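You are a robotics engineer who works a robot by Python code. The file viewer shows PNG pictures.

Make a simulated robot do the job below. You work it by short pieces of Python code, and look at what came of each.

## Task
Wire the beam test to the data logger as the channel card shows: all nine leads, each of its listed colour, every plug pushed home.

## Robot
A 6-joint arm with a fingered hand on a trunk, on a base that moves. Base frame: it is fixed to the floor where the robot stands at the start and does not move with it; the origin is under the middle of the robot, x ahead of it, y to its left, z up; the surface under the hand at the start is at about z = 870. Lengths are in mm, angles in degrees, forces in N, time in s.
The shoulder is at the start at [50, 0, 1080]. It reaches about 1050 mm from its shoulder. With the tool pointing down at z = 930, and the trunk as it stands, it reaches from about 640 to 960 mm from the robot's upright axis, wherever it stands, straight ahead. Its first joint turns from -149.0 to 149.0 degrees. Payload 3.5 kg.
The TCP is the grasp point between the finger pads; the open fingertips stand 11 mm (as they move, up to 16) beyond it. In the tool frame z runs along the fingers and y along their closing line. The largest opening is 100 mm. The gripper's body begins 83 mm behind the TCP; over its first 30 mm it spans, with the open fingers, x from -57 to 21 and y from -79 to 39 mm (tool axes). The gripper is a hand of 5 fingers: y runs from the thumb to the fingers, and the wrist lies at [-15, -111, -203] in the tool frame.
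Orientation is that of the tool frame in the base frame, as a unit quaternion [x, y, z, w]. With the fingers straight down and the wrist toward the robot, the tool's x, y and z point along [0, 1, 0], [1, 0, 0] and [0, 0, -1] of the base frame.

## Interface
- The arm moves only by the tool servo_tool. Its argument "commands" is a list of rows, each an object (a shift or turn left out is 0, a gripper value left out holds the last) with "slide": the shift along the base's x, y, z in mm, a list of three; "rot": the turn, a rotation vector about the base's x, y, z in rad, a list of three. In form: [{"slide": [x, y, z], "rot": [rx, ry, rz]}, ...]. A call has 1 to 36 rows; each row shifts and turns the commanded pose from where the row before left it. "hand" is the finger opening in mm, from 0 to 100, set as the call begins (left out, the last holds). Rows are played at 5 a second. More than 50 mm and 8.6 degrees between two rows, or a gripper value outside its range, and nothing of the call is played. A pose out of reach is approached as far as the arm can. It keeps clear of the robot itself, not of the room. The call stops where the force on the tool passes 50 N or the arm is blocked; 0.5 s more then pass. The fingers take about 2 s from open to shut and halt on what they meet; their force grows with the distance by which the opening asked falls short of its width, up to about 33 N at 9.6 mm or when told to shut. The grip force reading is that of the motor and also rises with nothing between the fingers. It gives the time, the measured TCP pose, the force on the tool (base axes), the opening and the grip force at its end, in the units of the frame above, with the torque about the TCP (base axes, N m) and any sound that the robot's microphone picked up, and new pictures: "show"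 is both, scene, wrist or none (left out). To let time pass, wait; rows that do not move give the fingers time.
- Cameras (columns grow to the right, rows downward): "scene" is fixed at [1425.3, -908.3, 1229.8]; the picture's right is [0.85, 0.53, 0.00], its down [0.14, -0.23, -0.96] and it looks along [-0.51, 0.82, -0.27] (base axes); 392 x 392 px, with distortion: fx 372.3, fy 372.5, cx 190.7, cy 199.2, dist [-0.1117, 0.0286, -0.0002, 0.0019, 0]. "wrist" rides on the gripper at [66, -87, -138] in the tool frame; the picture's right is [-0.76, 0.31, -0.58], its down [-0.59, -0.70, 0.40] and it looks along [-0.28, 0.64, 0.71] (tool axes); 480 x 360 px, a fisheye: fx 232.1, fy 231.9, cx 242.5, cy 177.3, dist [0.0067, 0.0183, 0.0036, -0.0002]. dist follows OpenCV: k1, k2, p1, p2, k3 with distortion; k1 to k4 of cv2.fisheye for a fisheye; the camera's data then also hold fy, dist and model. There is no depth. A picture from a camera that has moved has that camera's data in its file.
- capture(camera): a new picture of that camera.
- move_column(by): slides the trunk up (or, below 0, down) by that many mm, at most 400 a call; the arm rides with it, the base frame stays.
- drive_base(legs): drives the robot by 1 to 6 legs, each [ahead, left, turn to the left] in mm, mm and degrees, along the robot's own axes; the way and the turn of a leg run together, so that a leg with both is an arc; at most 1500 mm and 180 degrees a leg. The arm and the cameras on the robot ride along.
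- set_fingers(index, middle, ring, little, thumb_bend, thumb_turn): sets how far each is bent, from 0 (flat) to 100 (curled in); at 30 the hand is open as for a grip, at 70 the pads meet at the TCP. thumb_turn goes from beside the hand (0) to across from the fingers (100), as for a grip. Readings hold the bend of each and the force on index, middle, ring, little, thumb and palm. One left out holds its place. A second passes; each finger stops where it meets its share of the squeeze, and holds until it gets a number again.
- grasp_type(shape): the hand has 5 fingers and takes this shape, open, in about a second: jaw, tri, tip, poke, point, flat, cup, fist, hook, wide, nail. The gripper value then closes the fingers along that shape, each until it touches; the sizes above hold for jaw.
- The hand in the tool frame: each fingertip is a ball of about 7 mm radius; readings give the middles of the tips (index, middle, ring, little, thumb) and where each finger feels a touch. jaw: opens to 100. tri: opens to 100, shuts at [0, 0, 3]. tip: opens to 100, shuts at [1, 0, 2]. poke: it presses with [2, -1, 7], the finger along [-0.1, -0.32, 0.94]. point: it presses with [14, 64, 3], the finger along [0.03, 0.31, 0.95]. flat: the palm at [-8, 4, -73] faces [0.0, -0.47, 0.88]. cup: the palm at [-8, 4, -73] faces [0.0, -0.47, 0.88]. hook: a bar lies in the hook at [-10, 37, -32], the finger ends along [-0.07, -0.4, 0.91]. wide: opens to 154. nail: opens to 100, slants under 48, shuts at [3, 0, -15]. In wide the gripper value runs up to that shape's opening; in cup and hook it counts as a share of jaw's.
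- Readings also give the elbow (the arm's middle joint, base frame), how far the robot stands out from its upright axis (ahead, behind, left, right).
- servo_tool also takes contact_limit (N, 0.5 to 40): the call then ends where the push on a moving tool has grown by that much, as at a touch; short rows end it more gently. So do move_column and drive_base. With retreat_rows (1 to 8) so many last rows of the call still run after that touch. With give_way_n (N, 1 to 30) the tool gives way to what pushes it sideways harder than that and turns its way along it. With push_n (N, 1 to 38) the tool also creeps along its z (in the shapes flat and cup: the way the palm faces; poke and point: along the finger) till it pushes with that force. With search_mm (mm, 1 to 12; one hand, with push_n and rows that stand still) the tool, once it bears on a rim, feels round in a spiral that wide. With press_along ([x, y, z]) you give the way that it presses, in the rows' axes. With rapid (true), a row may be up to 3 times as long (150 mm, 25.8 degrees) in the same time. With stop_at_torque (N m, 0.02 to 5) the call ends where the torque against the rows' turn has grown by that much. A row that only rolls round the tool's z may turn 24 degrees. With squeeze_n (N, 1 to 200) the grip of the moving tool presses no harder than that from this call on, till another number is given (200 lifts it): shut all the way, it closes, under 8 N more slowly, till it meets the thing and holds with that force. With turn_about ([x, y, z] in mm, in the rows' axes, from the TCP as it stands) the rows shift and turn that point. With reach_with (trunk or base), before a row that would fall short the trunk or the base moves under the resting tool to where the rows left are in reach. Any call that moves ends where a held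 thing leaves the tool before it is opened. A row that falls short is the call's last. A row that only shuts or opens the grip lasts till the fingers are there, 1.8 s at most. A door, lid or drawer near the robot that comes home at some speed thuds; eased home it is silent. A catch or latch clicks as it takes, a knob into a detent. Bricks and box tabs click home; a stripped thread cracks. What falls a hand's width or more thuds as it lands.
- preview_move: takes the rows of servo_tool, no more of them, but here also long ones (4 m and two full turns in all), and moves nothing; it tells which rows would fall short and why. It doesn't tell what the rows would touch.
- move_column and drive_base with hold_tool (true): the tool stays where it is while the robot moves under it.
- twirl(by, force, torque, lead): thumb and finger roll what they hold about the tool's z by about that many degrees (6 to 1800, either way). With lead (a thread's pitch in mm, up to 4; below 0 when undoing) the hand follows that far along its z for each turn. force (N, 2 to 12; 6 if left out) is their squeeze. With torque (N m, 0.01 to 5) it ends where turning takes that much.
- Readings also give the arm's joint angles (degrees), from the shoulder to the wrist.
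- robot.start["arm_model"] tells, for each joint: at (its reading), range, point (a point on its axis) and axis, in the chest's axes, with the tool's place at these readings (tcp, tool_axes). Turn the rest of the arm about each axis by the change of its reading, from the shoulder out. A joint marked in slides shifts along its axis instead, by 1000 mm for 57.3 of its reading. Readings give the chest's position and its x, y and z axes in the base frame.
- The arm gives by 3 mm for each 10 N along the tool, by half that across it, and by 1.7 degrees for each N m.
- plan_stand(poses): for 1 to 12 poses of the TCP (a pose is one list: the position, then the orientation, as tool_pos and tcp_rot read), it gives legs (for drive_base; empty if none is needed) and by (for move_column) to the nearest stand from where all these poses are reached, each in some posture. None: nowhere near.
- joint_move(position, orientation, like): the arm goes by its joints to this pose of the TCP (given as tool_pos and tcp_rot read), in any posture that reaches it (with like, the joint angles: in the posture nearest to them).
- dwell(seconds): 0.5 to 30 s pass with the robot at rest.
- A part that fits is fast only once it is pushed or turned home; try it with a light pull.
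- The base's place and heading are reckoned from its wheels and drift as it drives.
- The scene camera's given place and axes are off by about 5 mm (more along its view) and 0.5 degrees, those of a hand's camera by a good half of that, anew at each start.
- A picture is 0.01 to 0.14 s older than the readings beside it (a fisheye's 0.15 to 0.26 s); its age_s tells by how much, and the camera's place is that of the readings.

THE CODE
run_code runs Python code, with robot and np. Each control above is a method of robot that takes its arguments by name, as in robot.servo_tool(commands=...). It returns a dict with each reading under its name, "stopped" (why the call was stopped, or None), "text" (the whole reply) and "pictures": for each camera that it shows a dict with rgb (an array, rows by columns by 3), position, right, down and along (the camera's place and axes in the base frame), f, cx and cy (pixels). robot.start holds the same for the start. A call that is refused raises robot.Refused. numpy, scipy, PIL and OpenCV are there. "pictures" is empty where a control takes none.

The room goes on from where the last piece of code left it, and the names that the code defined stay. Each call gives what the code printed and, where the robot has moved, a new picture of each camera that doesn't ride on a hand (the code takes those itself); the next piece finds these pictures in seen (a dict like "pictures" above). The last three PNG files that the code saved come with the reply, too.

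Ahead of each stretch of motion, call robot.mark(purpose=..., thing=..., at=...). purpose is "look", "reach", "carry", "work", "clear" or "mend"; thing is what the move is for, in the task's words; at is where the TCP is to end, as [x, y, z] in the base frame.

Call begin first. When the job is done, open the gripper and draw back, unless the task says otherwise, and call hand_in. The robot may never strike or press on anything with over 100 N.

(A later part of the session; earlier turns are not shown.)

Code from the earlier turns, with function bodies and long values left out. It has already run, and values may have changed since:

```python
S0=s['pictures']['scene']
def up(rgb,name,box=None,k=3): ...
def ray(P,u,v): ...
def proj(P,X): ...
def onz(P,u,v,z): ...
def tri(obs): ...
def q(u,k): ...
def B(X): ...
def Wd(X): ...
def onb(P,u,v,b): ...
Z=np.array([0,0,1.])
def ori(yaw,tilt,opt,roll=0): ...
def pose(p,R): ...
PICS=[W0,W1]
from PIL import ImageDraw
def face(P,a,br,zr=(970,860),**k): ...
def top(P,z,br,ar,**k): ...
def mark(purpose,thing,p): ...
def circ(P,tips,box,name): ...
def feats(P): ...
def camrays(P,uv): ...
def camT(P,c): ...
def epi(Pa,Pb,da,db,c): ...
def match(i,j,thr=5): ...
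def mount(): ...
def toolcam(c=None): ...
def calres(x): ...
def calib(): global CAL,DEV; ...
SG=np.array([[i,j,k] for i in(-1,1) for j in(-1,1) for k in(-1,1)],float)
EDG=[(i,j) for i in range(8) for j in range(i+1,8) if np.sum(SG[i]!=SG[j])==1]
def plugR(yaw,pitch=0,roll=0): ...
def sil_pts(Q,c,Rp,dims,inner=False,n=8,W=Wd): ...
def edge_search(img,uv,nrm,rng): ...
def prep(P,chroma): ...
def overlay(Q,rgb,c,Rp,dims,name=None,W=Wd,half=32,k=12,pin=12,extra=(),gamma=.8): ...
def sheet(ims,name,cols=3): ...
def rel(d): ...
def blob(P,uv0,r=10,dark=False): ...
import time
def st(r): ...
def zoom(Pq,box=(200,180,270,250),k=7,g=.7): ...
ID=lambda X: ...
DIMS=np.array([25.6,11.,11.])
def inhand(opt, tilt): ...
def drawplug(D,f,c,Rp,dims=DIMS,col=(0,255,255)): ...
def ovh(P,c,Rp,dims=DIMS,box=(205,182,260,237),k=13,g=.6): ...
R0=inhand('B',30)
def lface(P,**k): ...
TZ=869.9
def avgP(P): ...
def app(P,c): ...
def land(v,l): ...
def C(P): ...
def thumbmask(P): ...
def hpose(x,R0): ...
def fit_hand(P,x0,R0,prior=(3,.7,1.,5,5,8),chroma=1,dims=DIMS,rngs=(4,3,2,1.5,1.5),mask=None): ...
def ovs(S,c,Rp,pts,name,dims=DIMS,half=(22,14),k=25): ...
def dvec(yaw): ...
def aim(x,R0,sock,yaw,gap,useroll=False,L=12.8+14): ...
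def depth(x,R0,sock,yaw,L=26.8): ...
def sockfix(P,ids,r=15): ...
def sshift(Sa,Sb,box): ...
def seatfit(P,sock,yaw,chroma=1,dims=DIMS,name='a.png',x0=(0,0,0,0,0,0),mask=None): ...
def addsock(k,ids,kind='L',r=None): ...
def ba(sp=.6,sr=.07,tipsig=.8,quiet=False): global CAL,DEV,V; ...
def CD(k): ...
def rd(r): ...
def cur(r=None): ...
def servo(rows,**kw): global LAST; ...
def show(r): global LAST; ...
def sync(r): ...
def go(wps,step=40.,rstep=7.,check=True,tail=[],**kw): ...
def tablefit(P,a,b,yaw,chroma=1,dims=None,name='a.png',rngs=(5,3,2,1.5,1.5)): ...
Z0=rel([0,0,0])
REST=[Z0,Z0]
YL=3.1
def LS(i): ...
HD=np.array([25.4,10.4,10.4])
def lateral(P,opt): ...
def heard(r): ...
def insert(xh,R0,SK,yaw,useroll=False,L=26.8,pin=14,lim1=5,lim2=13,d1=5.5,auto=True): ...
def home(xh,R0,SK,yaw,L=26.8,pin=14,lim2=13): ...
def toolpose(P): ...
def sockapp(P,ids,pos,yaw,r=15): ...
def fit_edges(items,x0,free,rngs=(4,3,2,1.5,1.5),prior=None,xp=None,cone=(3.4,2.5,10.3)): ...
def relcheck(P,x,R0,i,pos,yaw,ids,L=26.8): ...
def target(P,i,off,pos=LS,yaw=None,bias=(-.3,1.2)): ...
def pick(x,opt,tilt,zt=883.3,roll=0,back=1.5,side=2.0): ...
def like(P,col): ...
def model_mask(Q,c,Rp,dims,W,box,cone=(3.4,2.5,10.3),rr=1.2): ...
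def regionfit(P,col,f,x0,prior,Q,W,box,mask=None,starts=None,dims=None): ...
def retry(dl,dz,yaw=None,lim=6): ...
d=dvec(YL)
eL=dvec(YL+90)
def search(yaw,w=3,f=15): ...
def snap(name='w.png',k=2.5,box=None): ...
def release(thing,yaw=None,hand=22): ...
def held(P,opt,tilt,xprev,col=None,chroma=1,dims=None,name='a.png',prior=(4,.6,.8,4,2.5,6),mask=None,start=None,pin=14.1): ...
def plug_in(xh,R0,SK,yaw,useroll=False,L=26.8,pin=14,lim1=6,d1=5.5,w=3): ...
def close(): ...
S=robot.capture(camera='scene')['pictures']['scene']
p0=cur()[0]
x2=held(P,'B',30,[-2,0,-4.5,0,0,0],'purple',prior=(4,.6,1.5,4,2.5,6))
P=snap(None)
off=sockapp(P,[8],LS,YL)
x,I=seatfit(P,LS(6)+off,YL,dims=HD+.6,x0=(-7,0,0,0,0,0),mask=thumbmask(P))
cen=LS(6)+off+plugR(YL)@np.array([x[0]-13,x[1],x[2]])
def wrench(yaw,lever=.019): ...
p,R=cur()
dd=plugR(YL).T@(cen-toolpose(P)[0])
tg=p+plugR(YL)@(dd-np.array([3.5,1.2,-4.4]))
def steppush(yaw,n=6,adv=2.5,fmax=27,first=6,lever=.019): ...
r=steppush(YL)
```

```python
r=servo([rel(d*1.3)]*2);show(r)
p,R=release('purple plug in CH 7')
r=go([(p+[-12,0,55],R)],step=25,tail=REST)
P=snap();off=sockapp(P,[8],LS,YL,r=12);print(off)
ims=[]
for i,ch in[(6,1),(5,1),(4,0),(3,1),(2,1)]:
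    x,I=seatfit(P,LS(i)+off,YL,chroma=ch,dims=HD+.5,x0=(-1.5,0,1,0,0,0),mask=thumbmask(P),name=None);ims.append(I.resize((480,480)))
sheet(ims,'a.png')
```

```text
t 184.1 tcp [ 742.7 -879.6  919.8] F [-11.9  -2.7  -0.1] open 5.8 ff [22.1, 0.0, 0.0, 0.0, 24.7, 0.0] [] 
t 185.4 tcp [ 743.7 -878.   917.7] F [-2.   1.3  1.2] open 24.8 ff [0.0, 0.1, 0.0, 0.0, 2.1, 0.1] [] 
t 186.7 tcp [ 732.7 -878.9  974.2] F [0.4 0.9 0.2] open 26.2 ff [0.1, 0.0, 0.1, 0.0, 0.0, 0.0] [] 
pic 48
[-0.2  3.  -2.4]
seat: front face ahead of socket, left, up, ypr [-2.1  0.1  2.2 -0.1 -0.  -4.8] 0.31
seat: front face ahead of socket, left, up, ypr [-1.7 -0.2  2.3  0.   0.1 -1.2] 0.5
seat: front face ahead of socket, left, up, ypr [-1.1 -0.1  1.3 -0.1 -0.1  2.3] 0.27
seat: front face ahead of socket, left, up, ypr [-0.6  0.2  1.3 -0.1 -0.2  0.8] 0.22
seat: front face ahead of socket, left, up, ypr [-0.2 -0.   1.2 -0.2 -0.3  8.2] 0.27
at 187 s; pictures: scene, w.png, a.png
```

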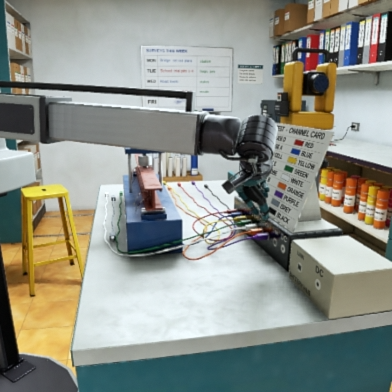

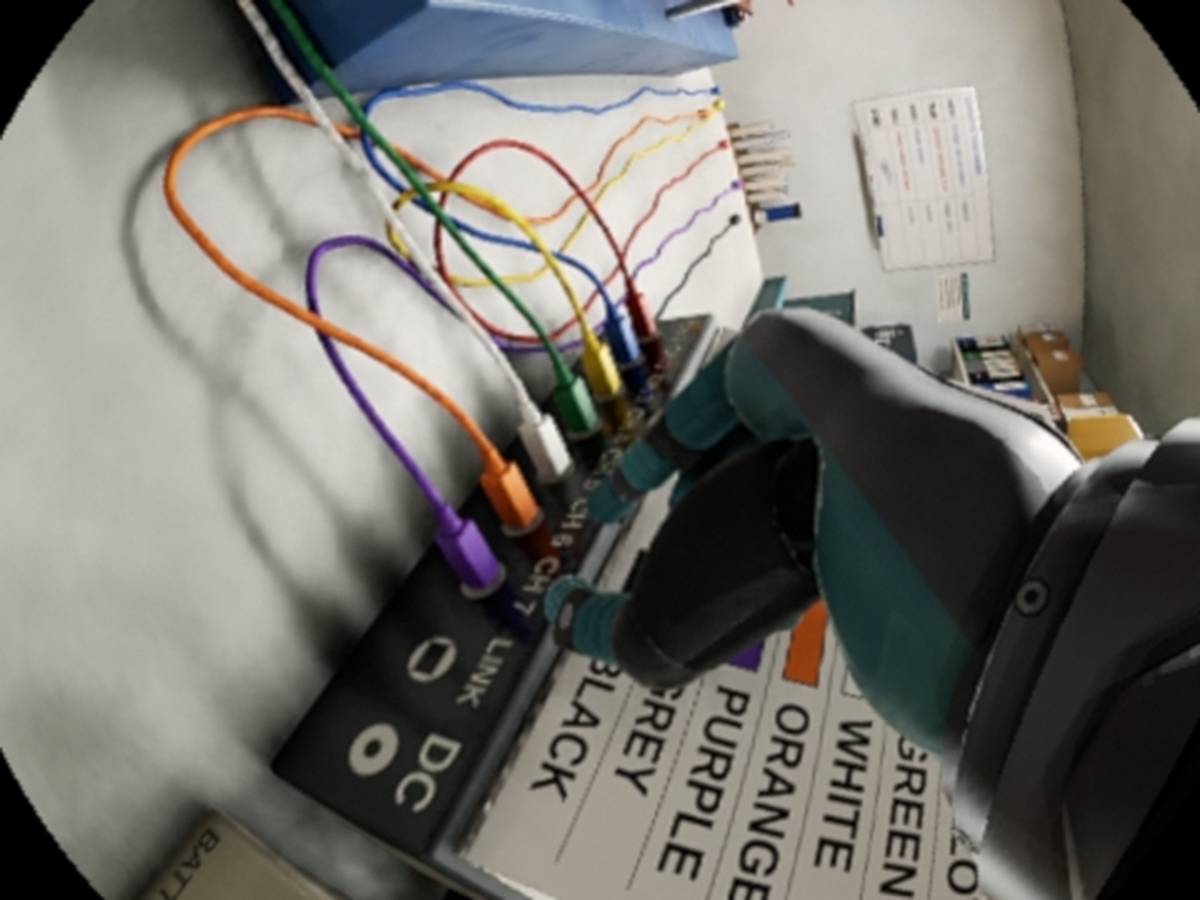

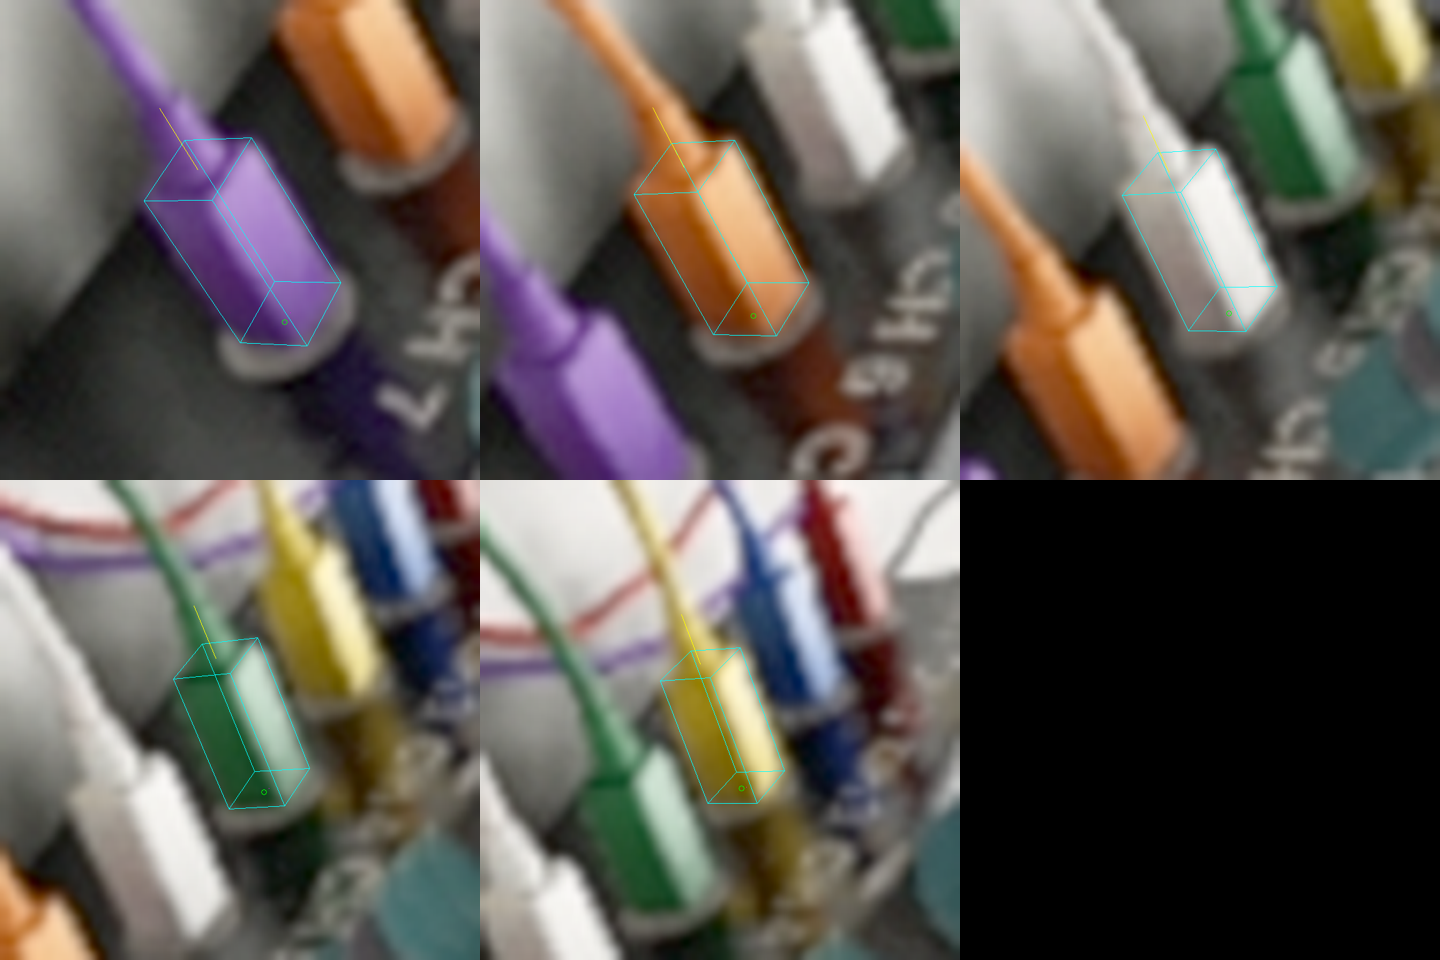

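```python
print(B(onz(C(PICS[0]),q(205,2.5),q(498,2.5),876)))
mark('reach','black lead, first plug',[772,-197,883])
r=go([([708,-850,1070],ori(-10,28,'B')),([700,-560,1125],ori(-75,5,'B')),([755,-280,1020],ori(90,18,'A')),([772,-198,920],ori(90,25,'A'))],tail=REST,hand=28,step=45)
print(r['joint angles'])
P=snap()
top(C(P),876,(-150,-260),(810,720),s=9,name='a.png',grid=10,gamma=.6);
```

```text
[ 773.2 -192.   876. ]
t 192.5 tcp [ 772.2 -197.3  918.9] F [ 0.2 -0.1 -0.1] open 31.5 ff [0.1, 0.1, 0.0, 0.0, 0.0, 0.0] [] 
[-70.2, 81.5, 0.0, 16.7, 2.7, -37.8, 33.8]
pic 49
at 192 s; pictures: scene, w.png, a.png
```

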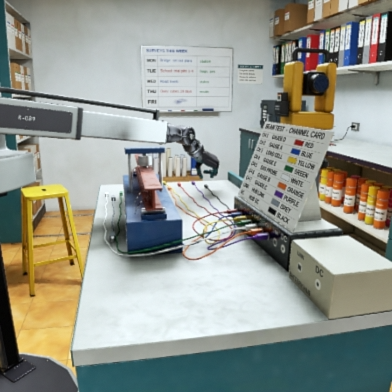

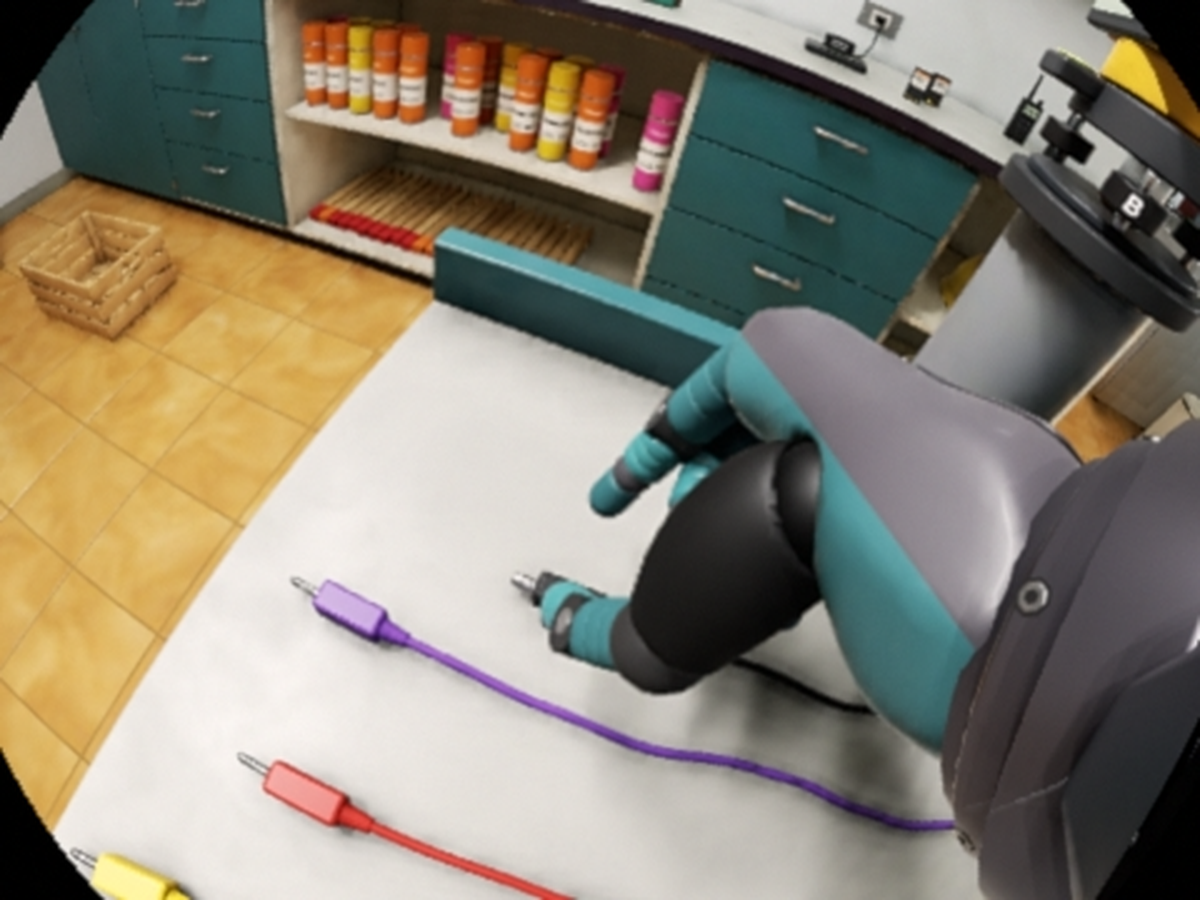

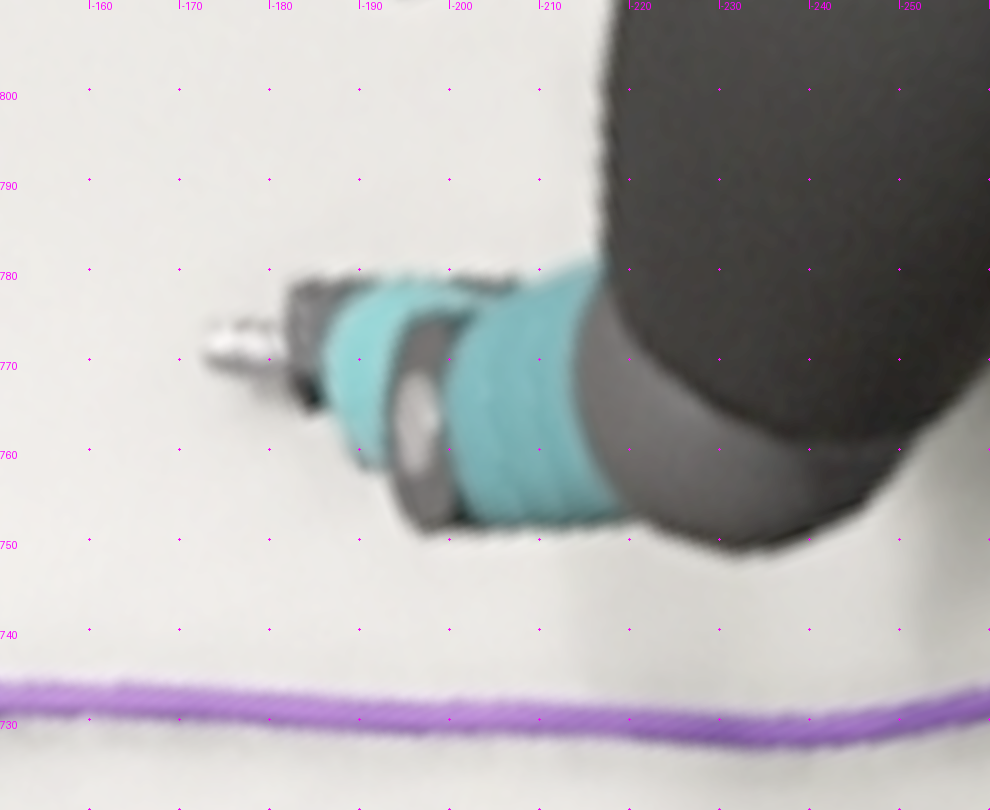

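```python
ims=[]
f=lambda x:(np.array([x[0],x[1],TZ+x[4]/2]),plugR(x[2]),np.array([x[3],x[4],x[4]]))
for k,x0 in[(0,[773,-192,90,26,11]),(12,[772,-590,-90,26,11]),(7,[772,-590,-90,26,11])]:
    Q=C(PICS[k]);x,e=fit_edges([(Q,prep(PICS[k],0),f,Wd,None)],x0,range(5),rngs=(5,3,2,1.5,1.5),prior=[20,20,10,3,1.5]);print(k,x,e);ims.append(overlay(Q,PICS[k]['rgb'],*f(x),pin=9.5,half=22,k=11))
sheet(ims,'a.png')
LP={}
for n,u in dict(purple=(350,609),red=(305,793),yellow=(130,880)).items():
    X=B(onz(C(P),u[0]/2.5,u[1]/2.5,875.5));LP[n]=tablefit(P,X[0],X[1],90,dims=HD+[0,.3,.3],name=None)
```

```text
0 [ 772.8 -191.2   89.6   26.    10.8] 0.1050322299988633
12 [ 774.3 -586.7  -91.7   26.     4.8] 0.684669489996291
7 [ 772.2 -587.9  -96.2   26.4    4.9] 0.5664382265869158
plug on bench [ 733.  -124.5   88.7] 0.14
plug on bench [ 668.5 -141.    91.1] 0.34
plug on bench [ 609.2 -102.9  102.1] 0.27
at 192 s; pictures: a.png
```

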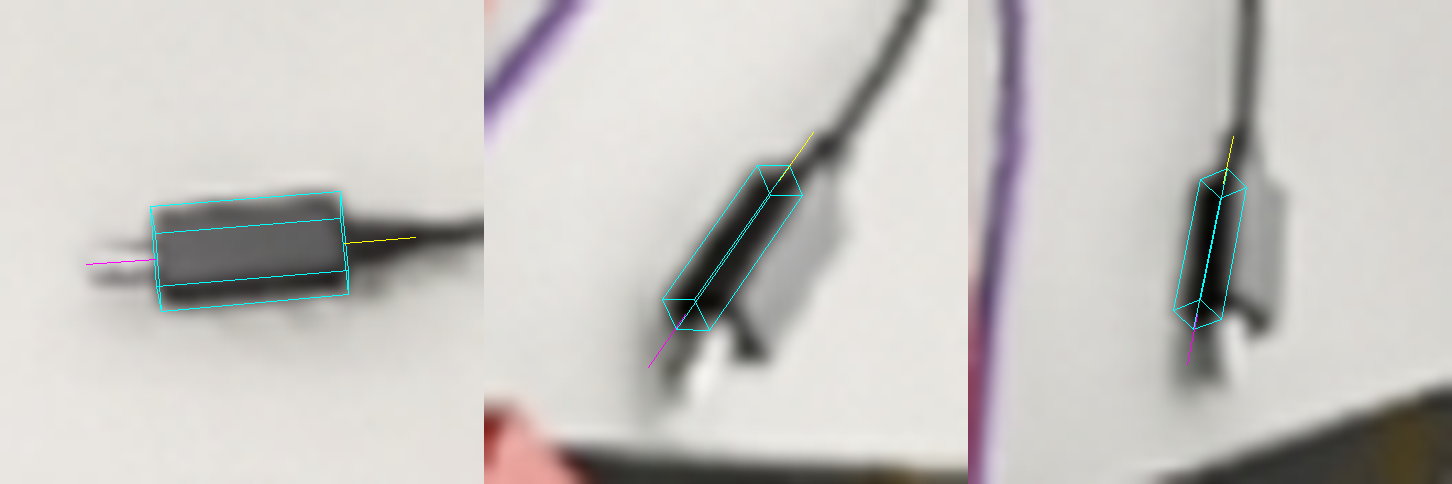

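```python
def pick(x,opt,tilt,zt=883.3,roll=0,back=1.,side=1.5,**kw):
    d=dvec(x[2]);lf=dvec(x[2]+90);ysg=1 if opt=='B' else -1
    tg=np.array([x[0],x[1],zt])-d*back-lf*ysg*side
    r=go([(tg,ori(x[2],tilt,opt,roll))],step=16,**kw)
    if r['stopped'] or max(r['finger forces'])>3: print(r.get('touch'));raise RuntimeError('touched')
    return close()
r=pick([771.5,-195,90],'A',25,back=1.5)
P=snap();RA=inhand('A',25)
def ovh(P,c,Rp,dims=DIMS,box=None,k=None,g=.6,pin=14):
    if box is None:
        u,v=np.round(proj(toolcam(),c+Rp[:,0]*2)[0]).astype(int);box=(u-36,v-30,u+36,v+30);k=11
    I=zoom(P,box,k,g);D=ImageDraw.Draw(I);Q=toolcam()
    f=lambda X:tuple((proj(Q,X)[0]-box[:2]+.5)*k)
    V_=c+(SG*dims/2)@Rp.T
    for i,j in EDG: D.line([f(V_[i]),f(V_[j])],fill=(0,255,255))
    an=np.linspace(0,2*np.pi,17)
    for x,rr in[(-dims[0]/2,3.5),(-dims[0]/2-10.5,2.5)]: D.line([f(c+Rp@np.array([x,rr*np.cos(t),rr*np.sin(t)])) for t in an],fill=(255,255,0))
    D.line([f(c+Rp[:,0]*dims[0]/2),f(c+Rp[:,0]*(dims[0]/2+pin))],fill=(255,0,255))
    return I
xg=np.array([1,lateral(P,'A'),-6.3,0,0,0]);ovh(P,*hpose(xg,RA),dims=HD,pin=9.5).save('a.png')
```

```text
t 193.7 tcp [ 770.5 -196.6  883.1] F [-0.2 -0.2  0.3] open 31.5 ff [0.0, 0.0, 0.0, 0.0, 0.0, 0.0] [] 
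t 196.4 tcp [ 770.3 -197.2  882.2] F [-1.4  0.4  3.5] open 8.0 ff [18.3, 0.1, 0.0, 0.0, 19.7, 0.0] [] 
[0.5, 13.8, 2.8] [0.0, -6.7, 2.1] [[0.7, 9.9, 3.1], None, None, None, [0.2, -2.3, 3.3]]
pic 50
at 196 s; pictures: scene, w.png, a.png
```

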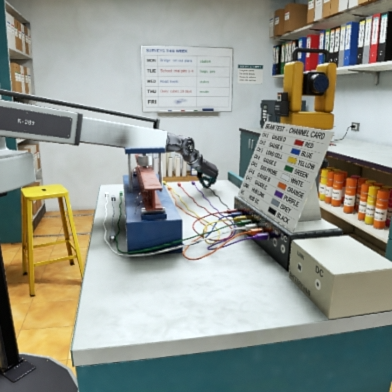

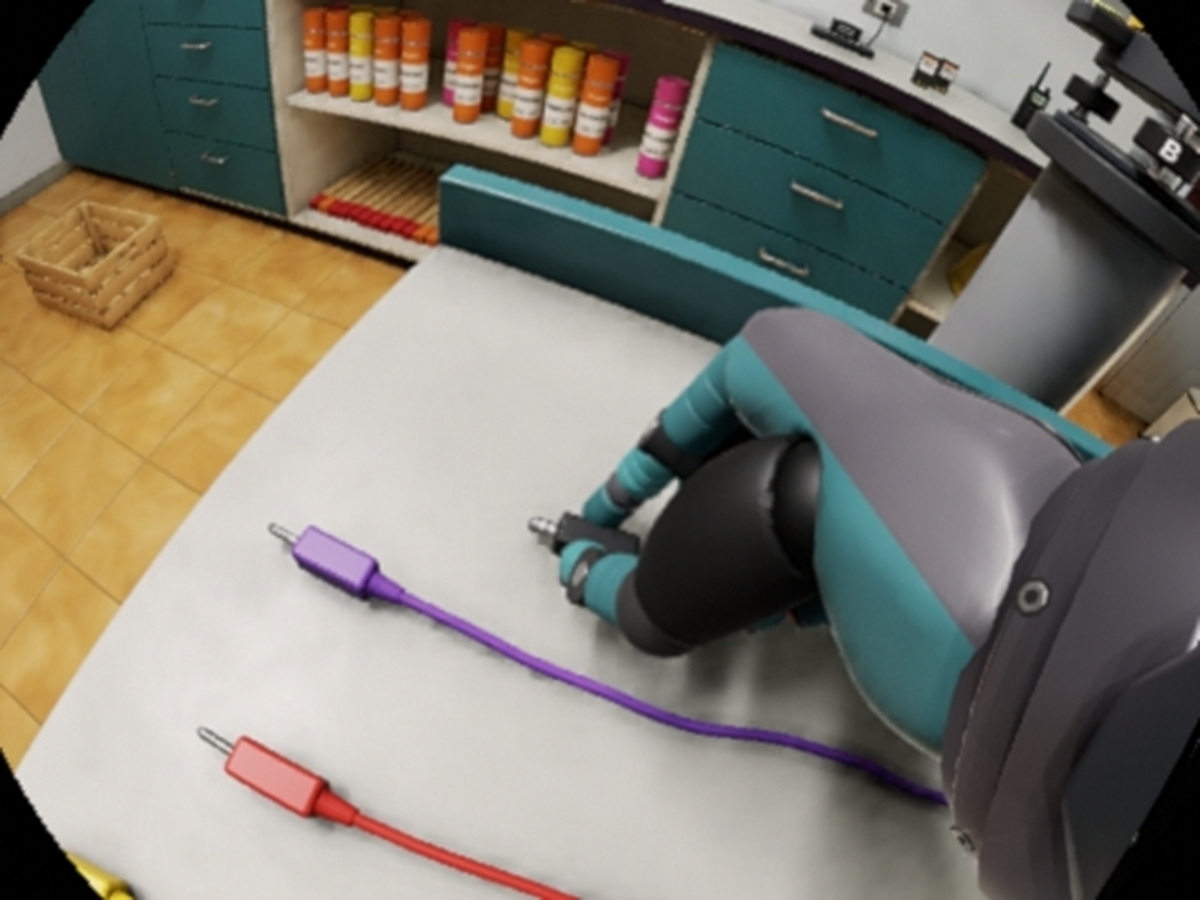

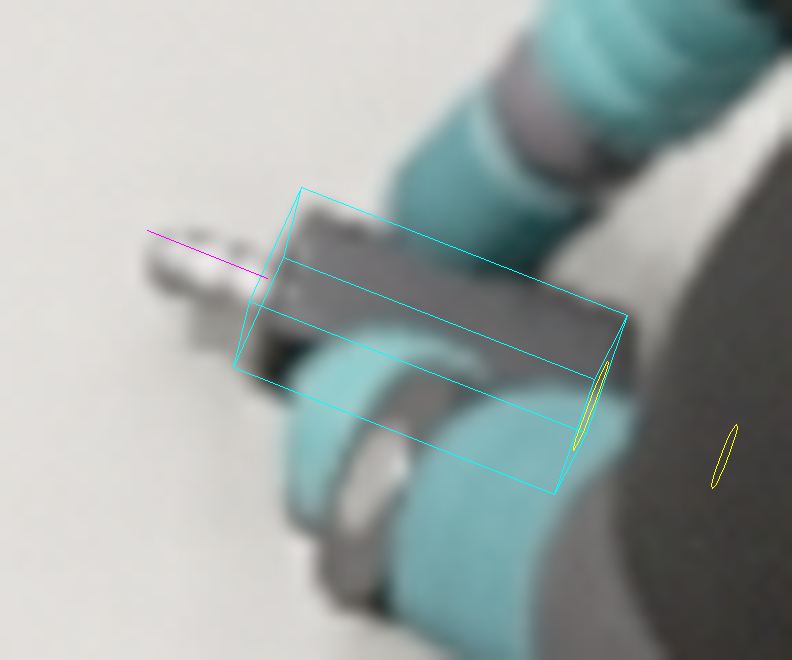

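```python
mark('carry','black lead to logger DC',[735,-958,920])
r=go([([769,-203,920],ori(90,25,'A')),([762,-275,1075],ori(90,25,'A')),([745,-400,1230],ori(88,25,'A')),([720,-520,1340],ori(80,25,'A')),([680,-660,1390],ori(60,25,'A')),([650,-930,1390],ori(30,25,'A')),([560,-1010,1370],ori(15,25,'A'))],step=36,tail=REST)
P=snap()
S=robot.capture(camera='scene')['pictures']['scene'];up(S['rgb'],'s.png',k=3)
```

```text
t 203.7 tcp [  560.3 -1008.2  1369.7] F [-0.7  0.8 -1. ] open 6.4 ff [17.7, 0.0, 0.1, 0.0, 17.8, 0.0] [] 
pic 51
at 205 s; pictures: scene, w.png, s.png
```

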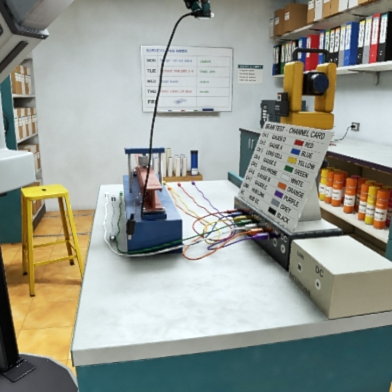

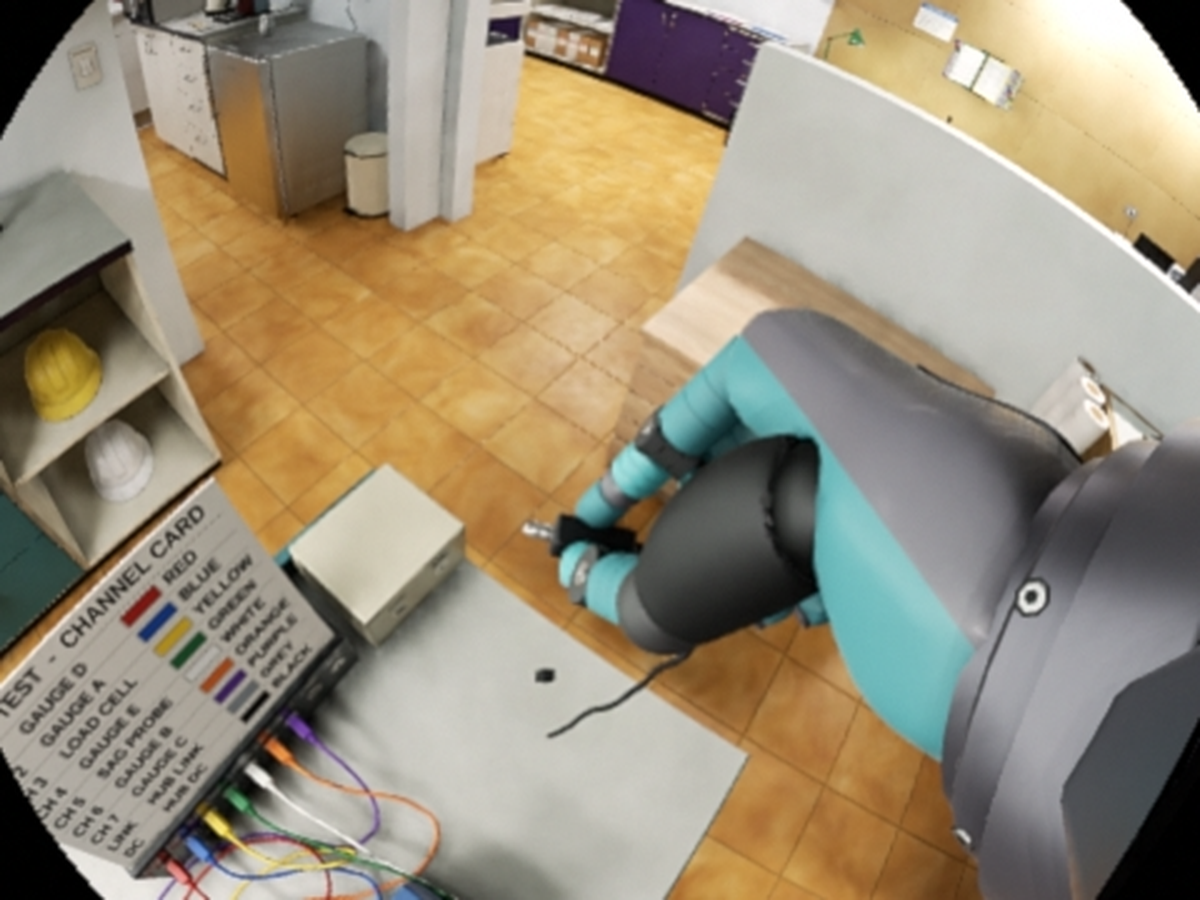

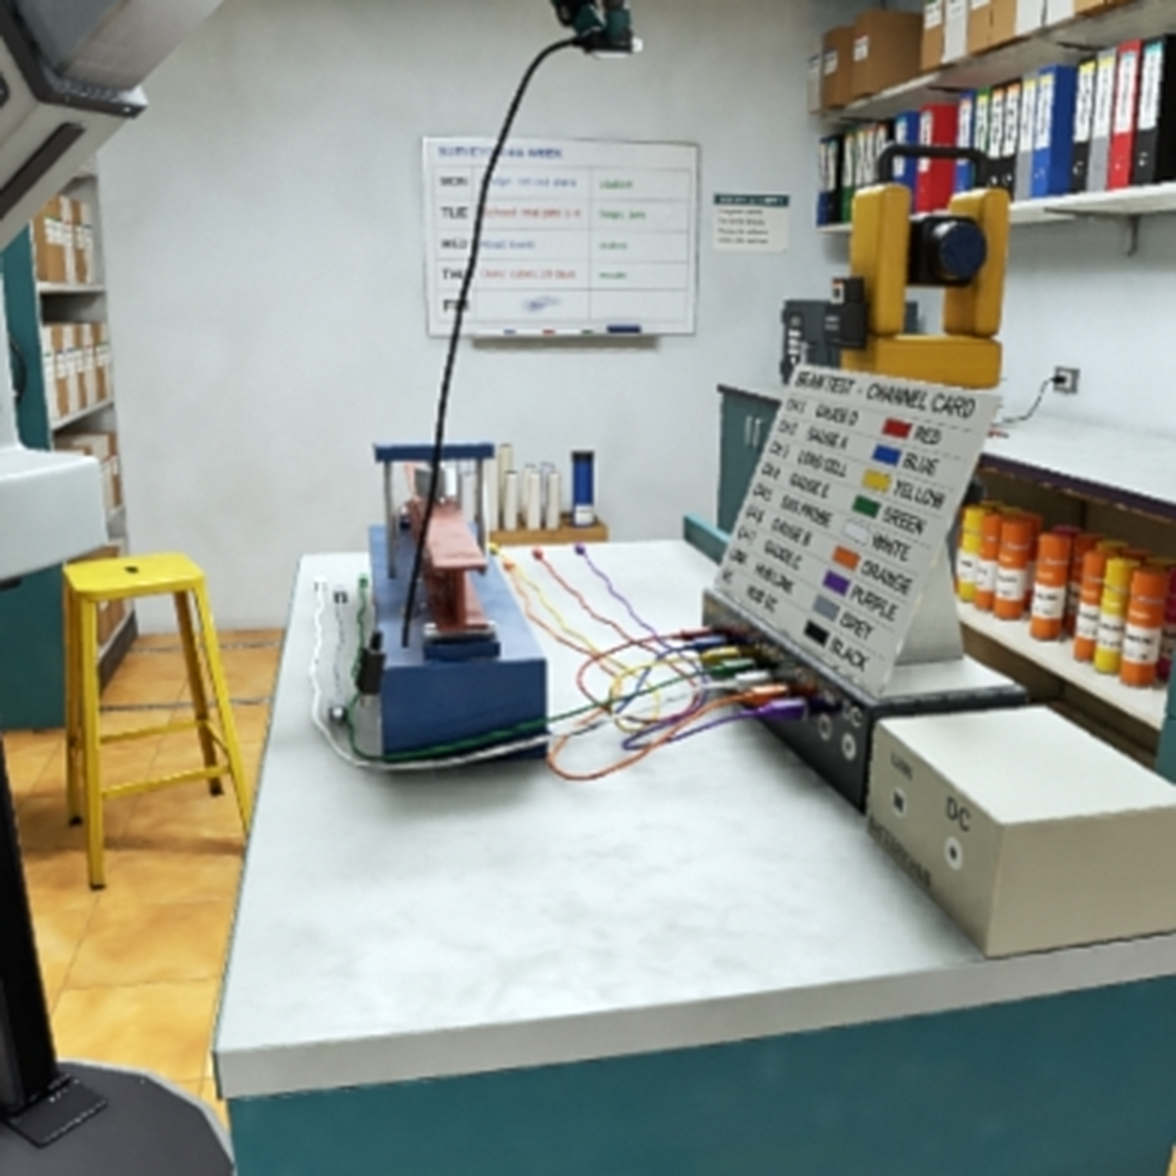

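```python
ims=[]
for k in range(6):
    S=robot.capture(camera='scene')['pictures']['scene'];ims.append(zoom(S,(95,170,205,260),4,1));time.sleep(.28)
sheet(ims,'a.png')
for u,v in[(123.7,225),(150,225)]: print(onb(S,u,v,-1025))
```

```text
[  424.5 -1025.   1015.7]
[  469.6 -1025.   1012.7]
at 209 s; pictures: a.png
```

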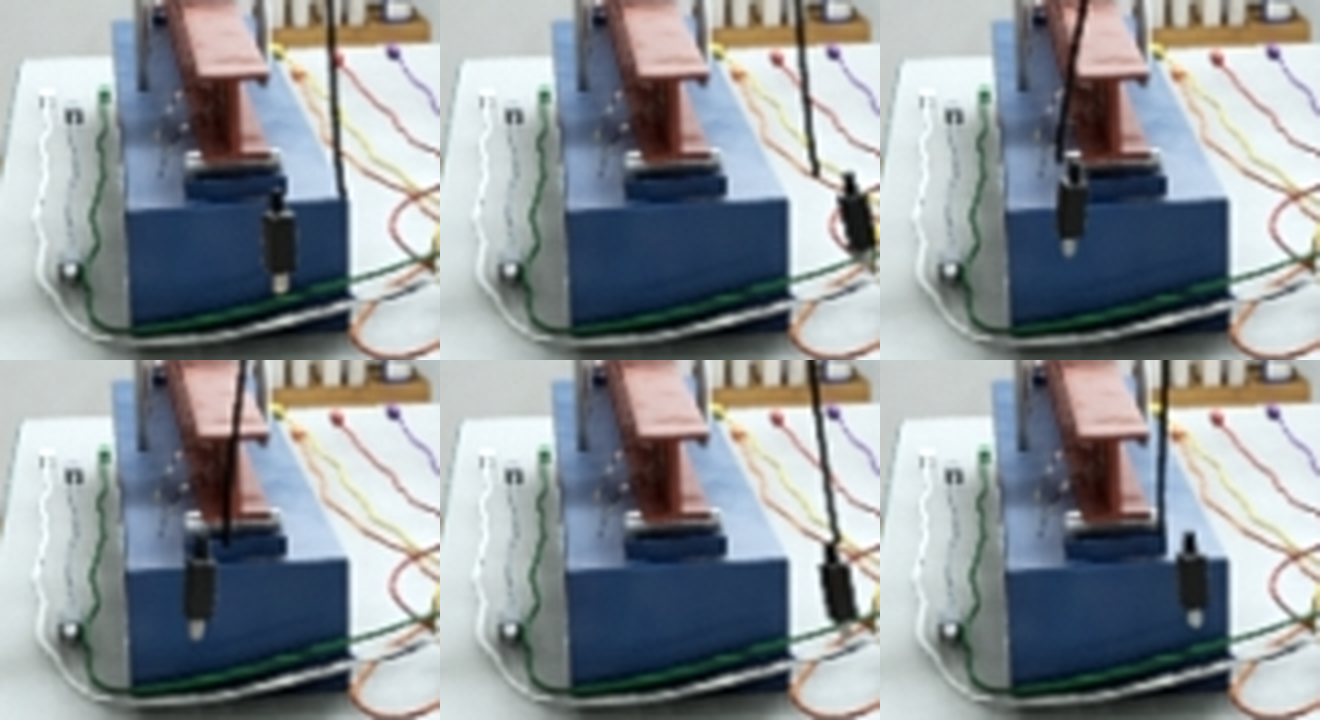

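```python
LDC=LS(8)+[0,2.4,0]
xg=np.array([0.3,-3,-6.3,0,0,0]);LB=12.9+9.5
tp,tR=aim(xg,RA,LDC+[0,0,.5],YL,30,L=LB)
r=go([([500,-1020,1262],ori(14,25,'A')),([530,-1014,1228],ori(13,25,'A')),([610,-995,1185],ori(10,25,'A')),([690,-975,1100],ori(6,25,'A')),([710,-962,990],ori(YL,25,'A')),(tp,tR)],step=28,tail=REST)
P=snap();print(P['tips'][0],P['tips'][4],P['touch'])
xg[1]=lateral(P,'A');ovh(P,*hpose(xg,RA),dims=HD,pin=9.5).save('a.png')
S=robot.capture(camera='scene')['pictures']['scene'];up(S['rgb'],'s.png',(90,190,330,350),5)
```

```text
t 216.6 tcp [ 710.3 -954.7  921.4] F [-0.1  0.1 -0.2] open 6.2 ff [18.9, 0.0, 0.0, 0.0, 18.8, 0.1] [] 
pic 52
[0.4, 13.1, 3.3] [-0.1, -7.5, 3.7] [[0.9, 8.6, 3.5], None, None, None, [0.7, -3.0, 2.4]]
at 217 s; pictures: scene, w.png, a.png, s.png
```

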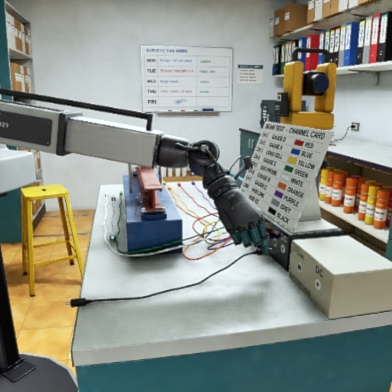

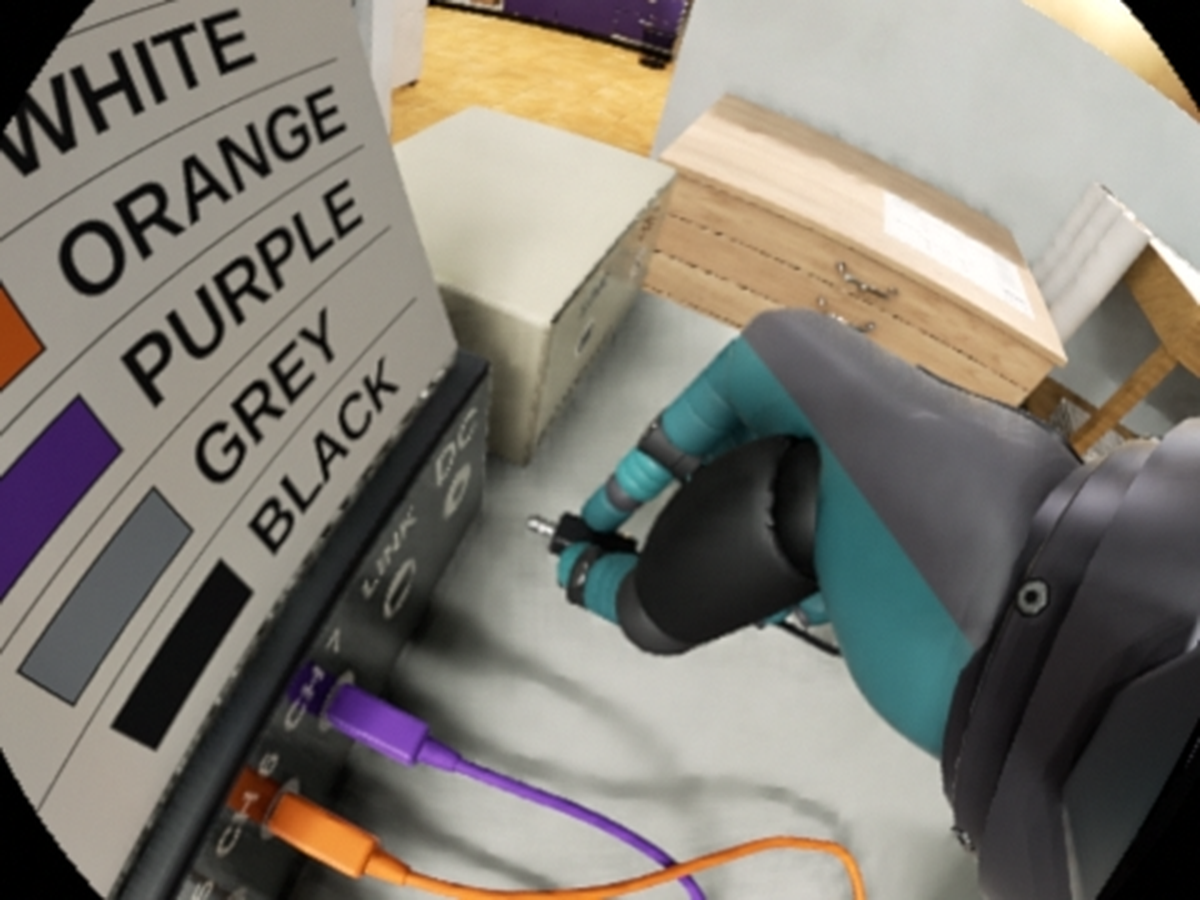

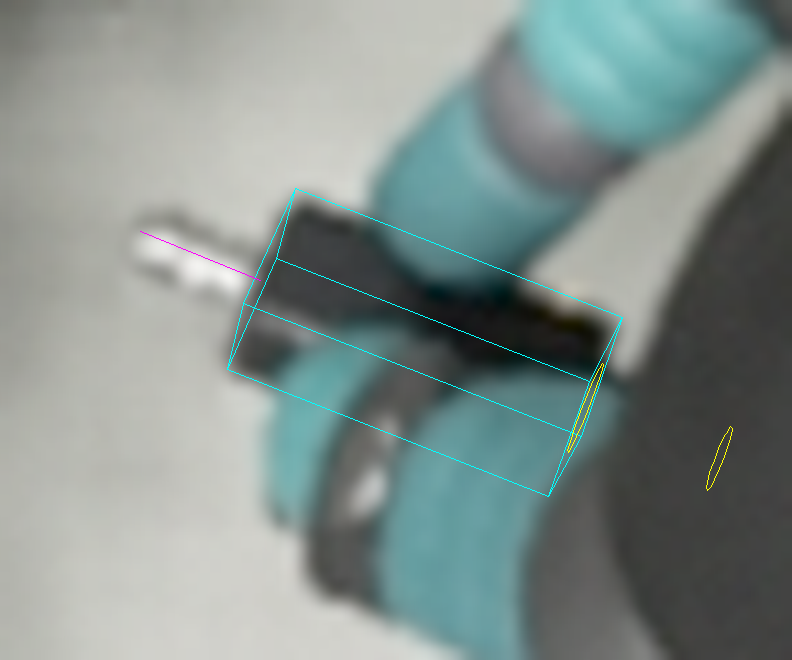

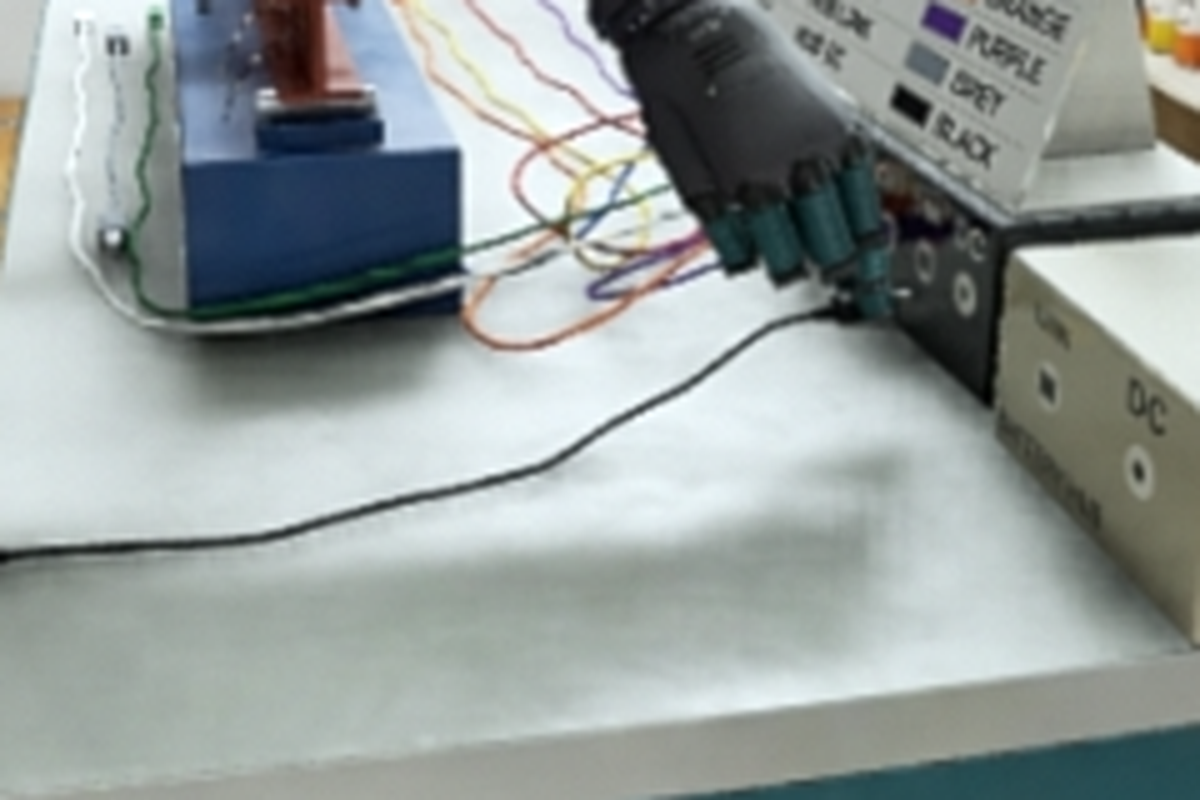

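```python
def sview(S,X,half=(22,14),k=25,pts=(),lines=()):
    u,v=np.round(proj(S,Wd(X))[0]).astype(int);box=(u-half[0],v-half[1],u+half[0],v+half[1])
    I=zoom(S,box,k,.8);D=ImageDraw.Draw(I);f=lambda X:tuple((proj(S,Wd(X))[0]-box[:2]+.5)*k)
    for X in pts:
        x,y=f(X);D.ellipse([x-6,y-6,x+6,y+6],outline=(0,255,0))
    for a_,b_ in lines: D.line([f(a_),f(b_)],fill=(255,0,255))
    return I,box
# local correction of the scene camera from the sockets
uv,ax=blob(S,(225+963/5-135,190+292/5),r=6);print(uv,proj(S,Wd(LDC))[0])
SC=dict(S);dd=uv-proj(S,Wd(LDC))[0];SC['cx']=S['cx']+dd[0];SC['cy']=S['cy']+dd[1]
p,R=cur();c,Rp=hpose(xg,RA);c=p+R@c;Rp=R@Rp
I,box=sview(SC,c+Rp[:,0]*15,pts=[LDC,LS(7)+[0,2,0]],lines=[(c-Rp[:,0]*23,c+Rp[:,0]*LB)]);I.save('b.png');print(box)
Q=C(P);I=zoom(P,(160,170,260,250),10,.7);D=ImageDraw.Draw(I)
for X in [LDC,LS(7)+[0,2,0],LDC+[0,0,2]]:
    x,y=(proj(Q,Wd(X))[0]-[160,170]+.5)*10;D.ellipse([x-4,y-4,x+4,y+4],outline=(0,255,0))
I.save('a.png')
```

```text
[282.5 248.2] [285.7 248.8]
(np.int64(245), np.int64(236), np.int64(289), np.int64(264))
at 217 s; pictures: b.png, a.png
```

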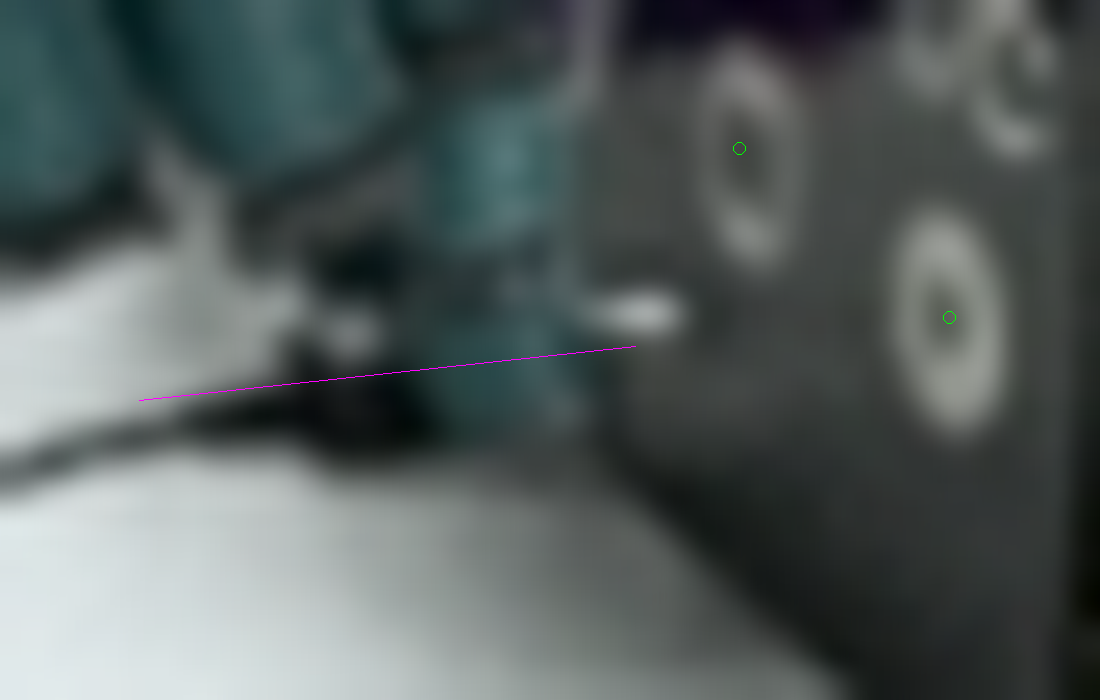

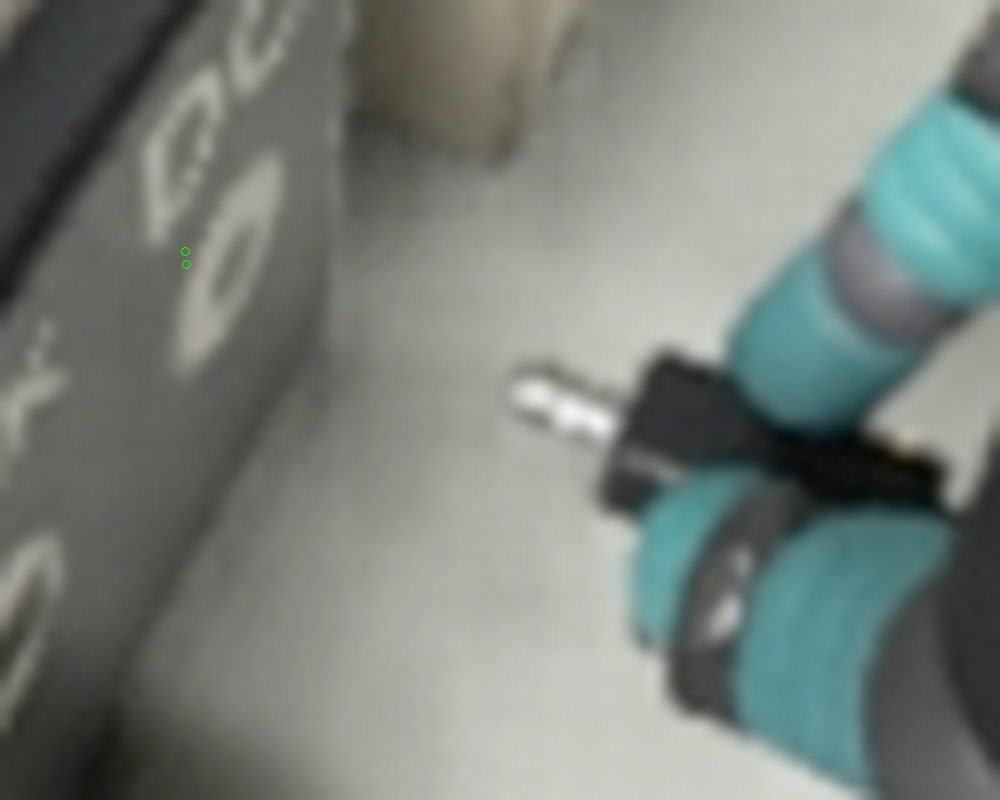

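```python
def anchor(P,uv,X):
    """shift the camera horizontally so that point X (bench) shows at uv"""
    Q=C(P);Y=B(onz(Q,*uv,X[2]));Q=dict(Q);Q['position']=Q['position']+Wd(X-Y);return Q,X-Y
Qa,sh=anchor(P,(160+23.0-.5,170+26.6-.5),LDC);print('shift',sh)
T,e=tri([(Qa,210.2,208.1),(SC,272.0,248.4)]);T=B(T);print(plugR(YL).T@(T-LDC),e)
pt,Rt=toolpose(P);print('tip in hand',RA.T@Rt.T@(T-pt-sh))
for h in(-6.3,-4.3):
    o,dr=ray(toolcam(),210.2,208.1);o=RA.T@o;dr=RA.T@dr;print(o+dr*(h-o[2])/dr[2])
```

```text
shift [3.2 1.7 0. ]
[-25.    1.    1.7] [0.6, 0.6]
tip in hand [23.7 -2.8 -6.4]
[23.1 -2.4 -6.3]
[22.8 -1.3 -4.3]
at 217 s; pictures: none, as the robot has not moved
```

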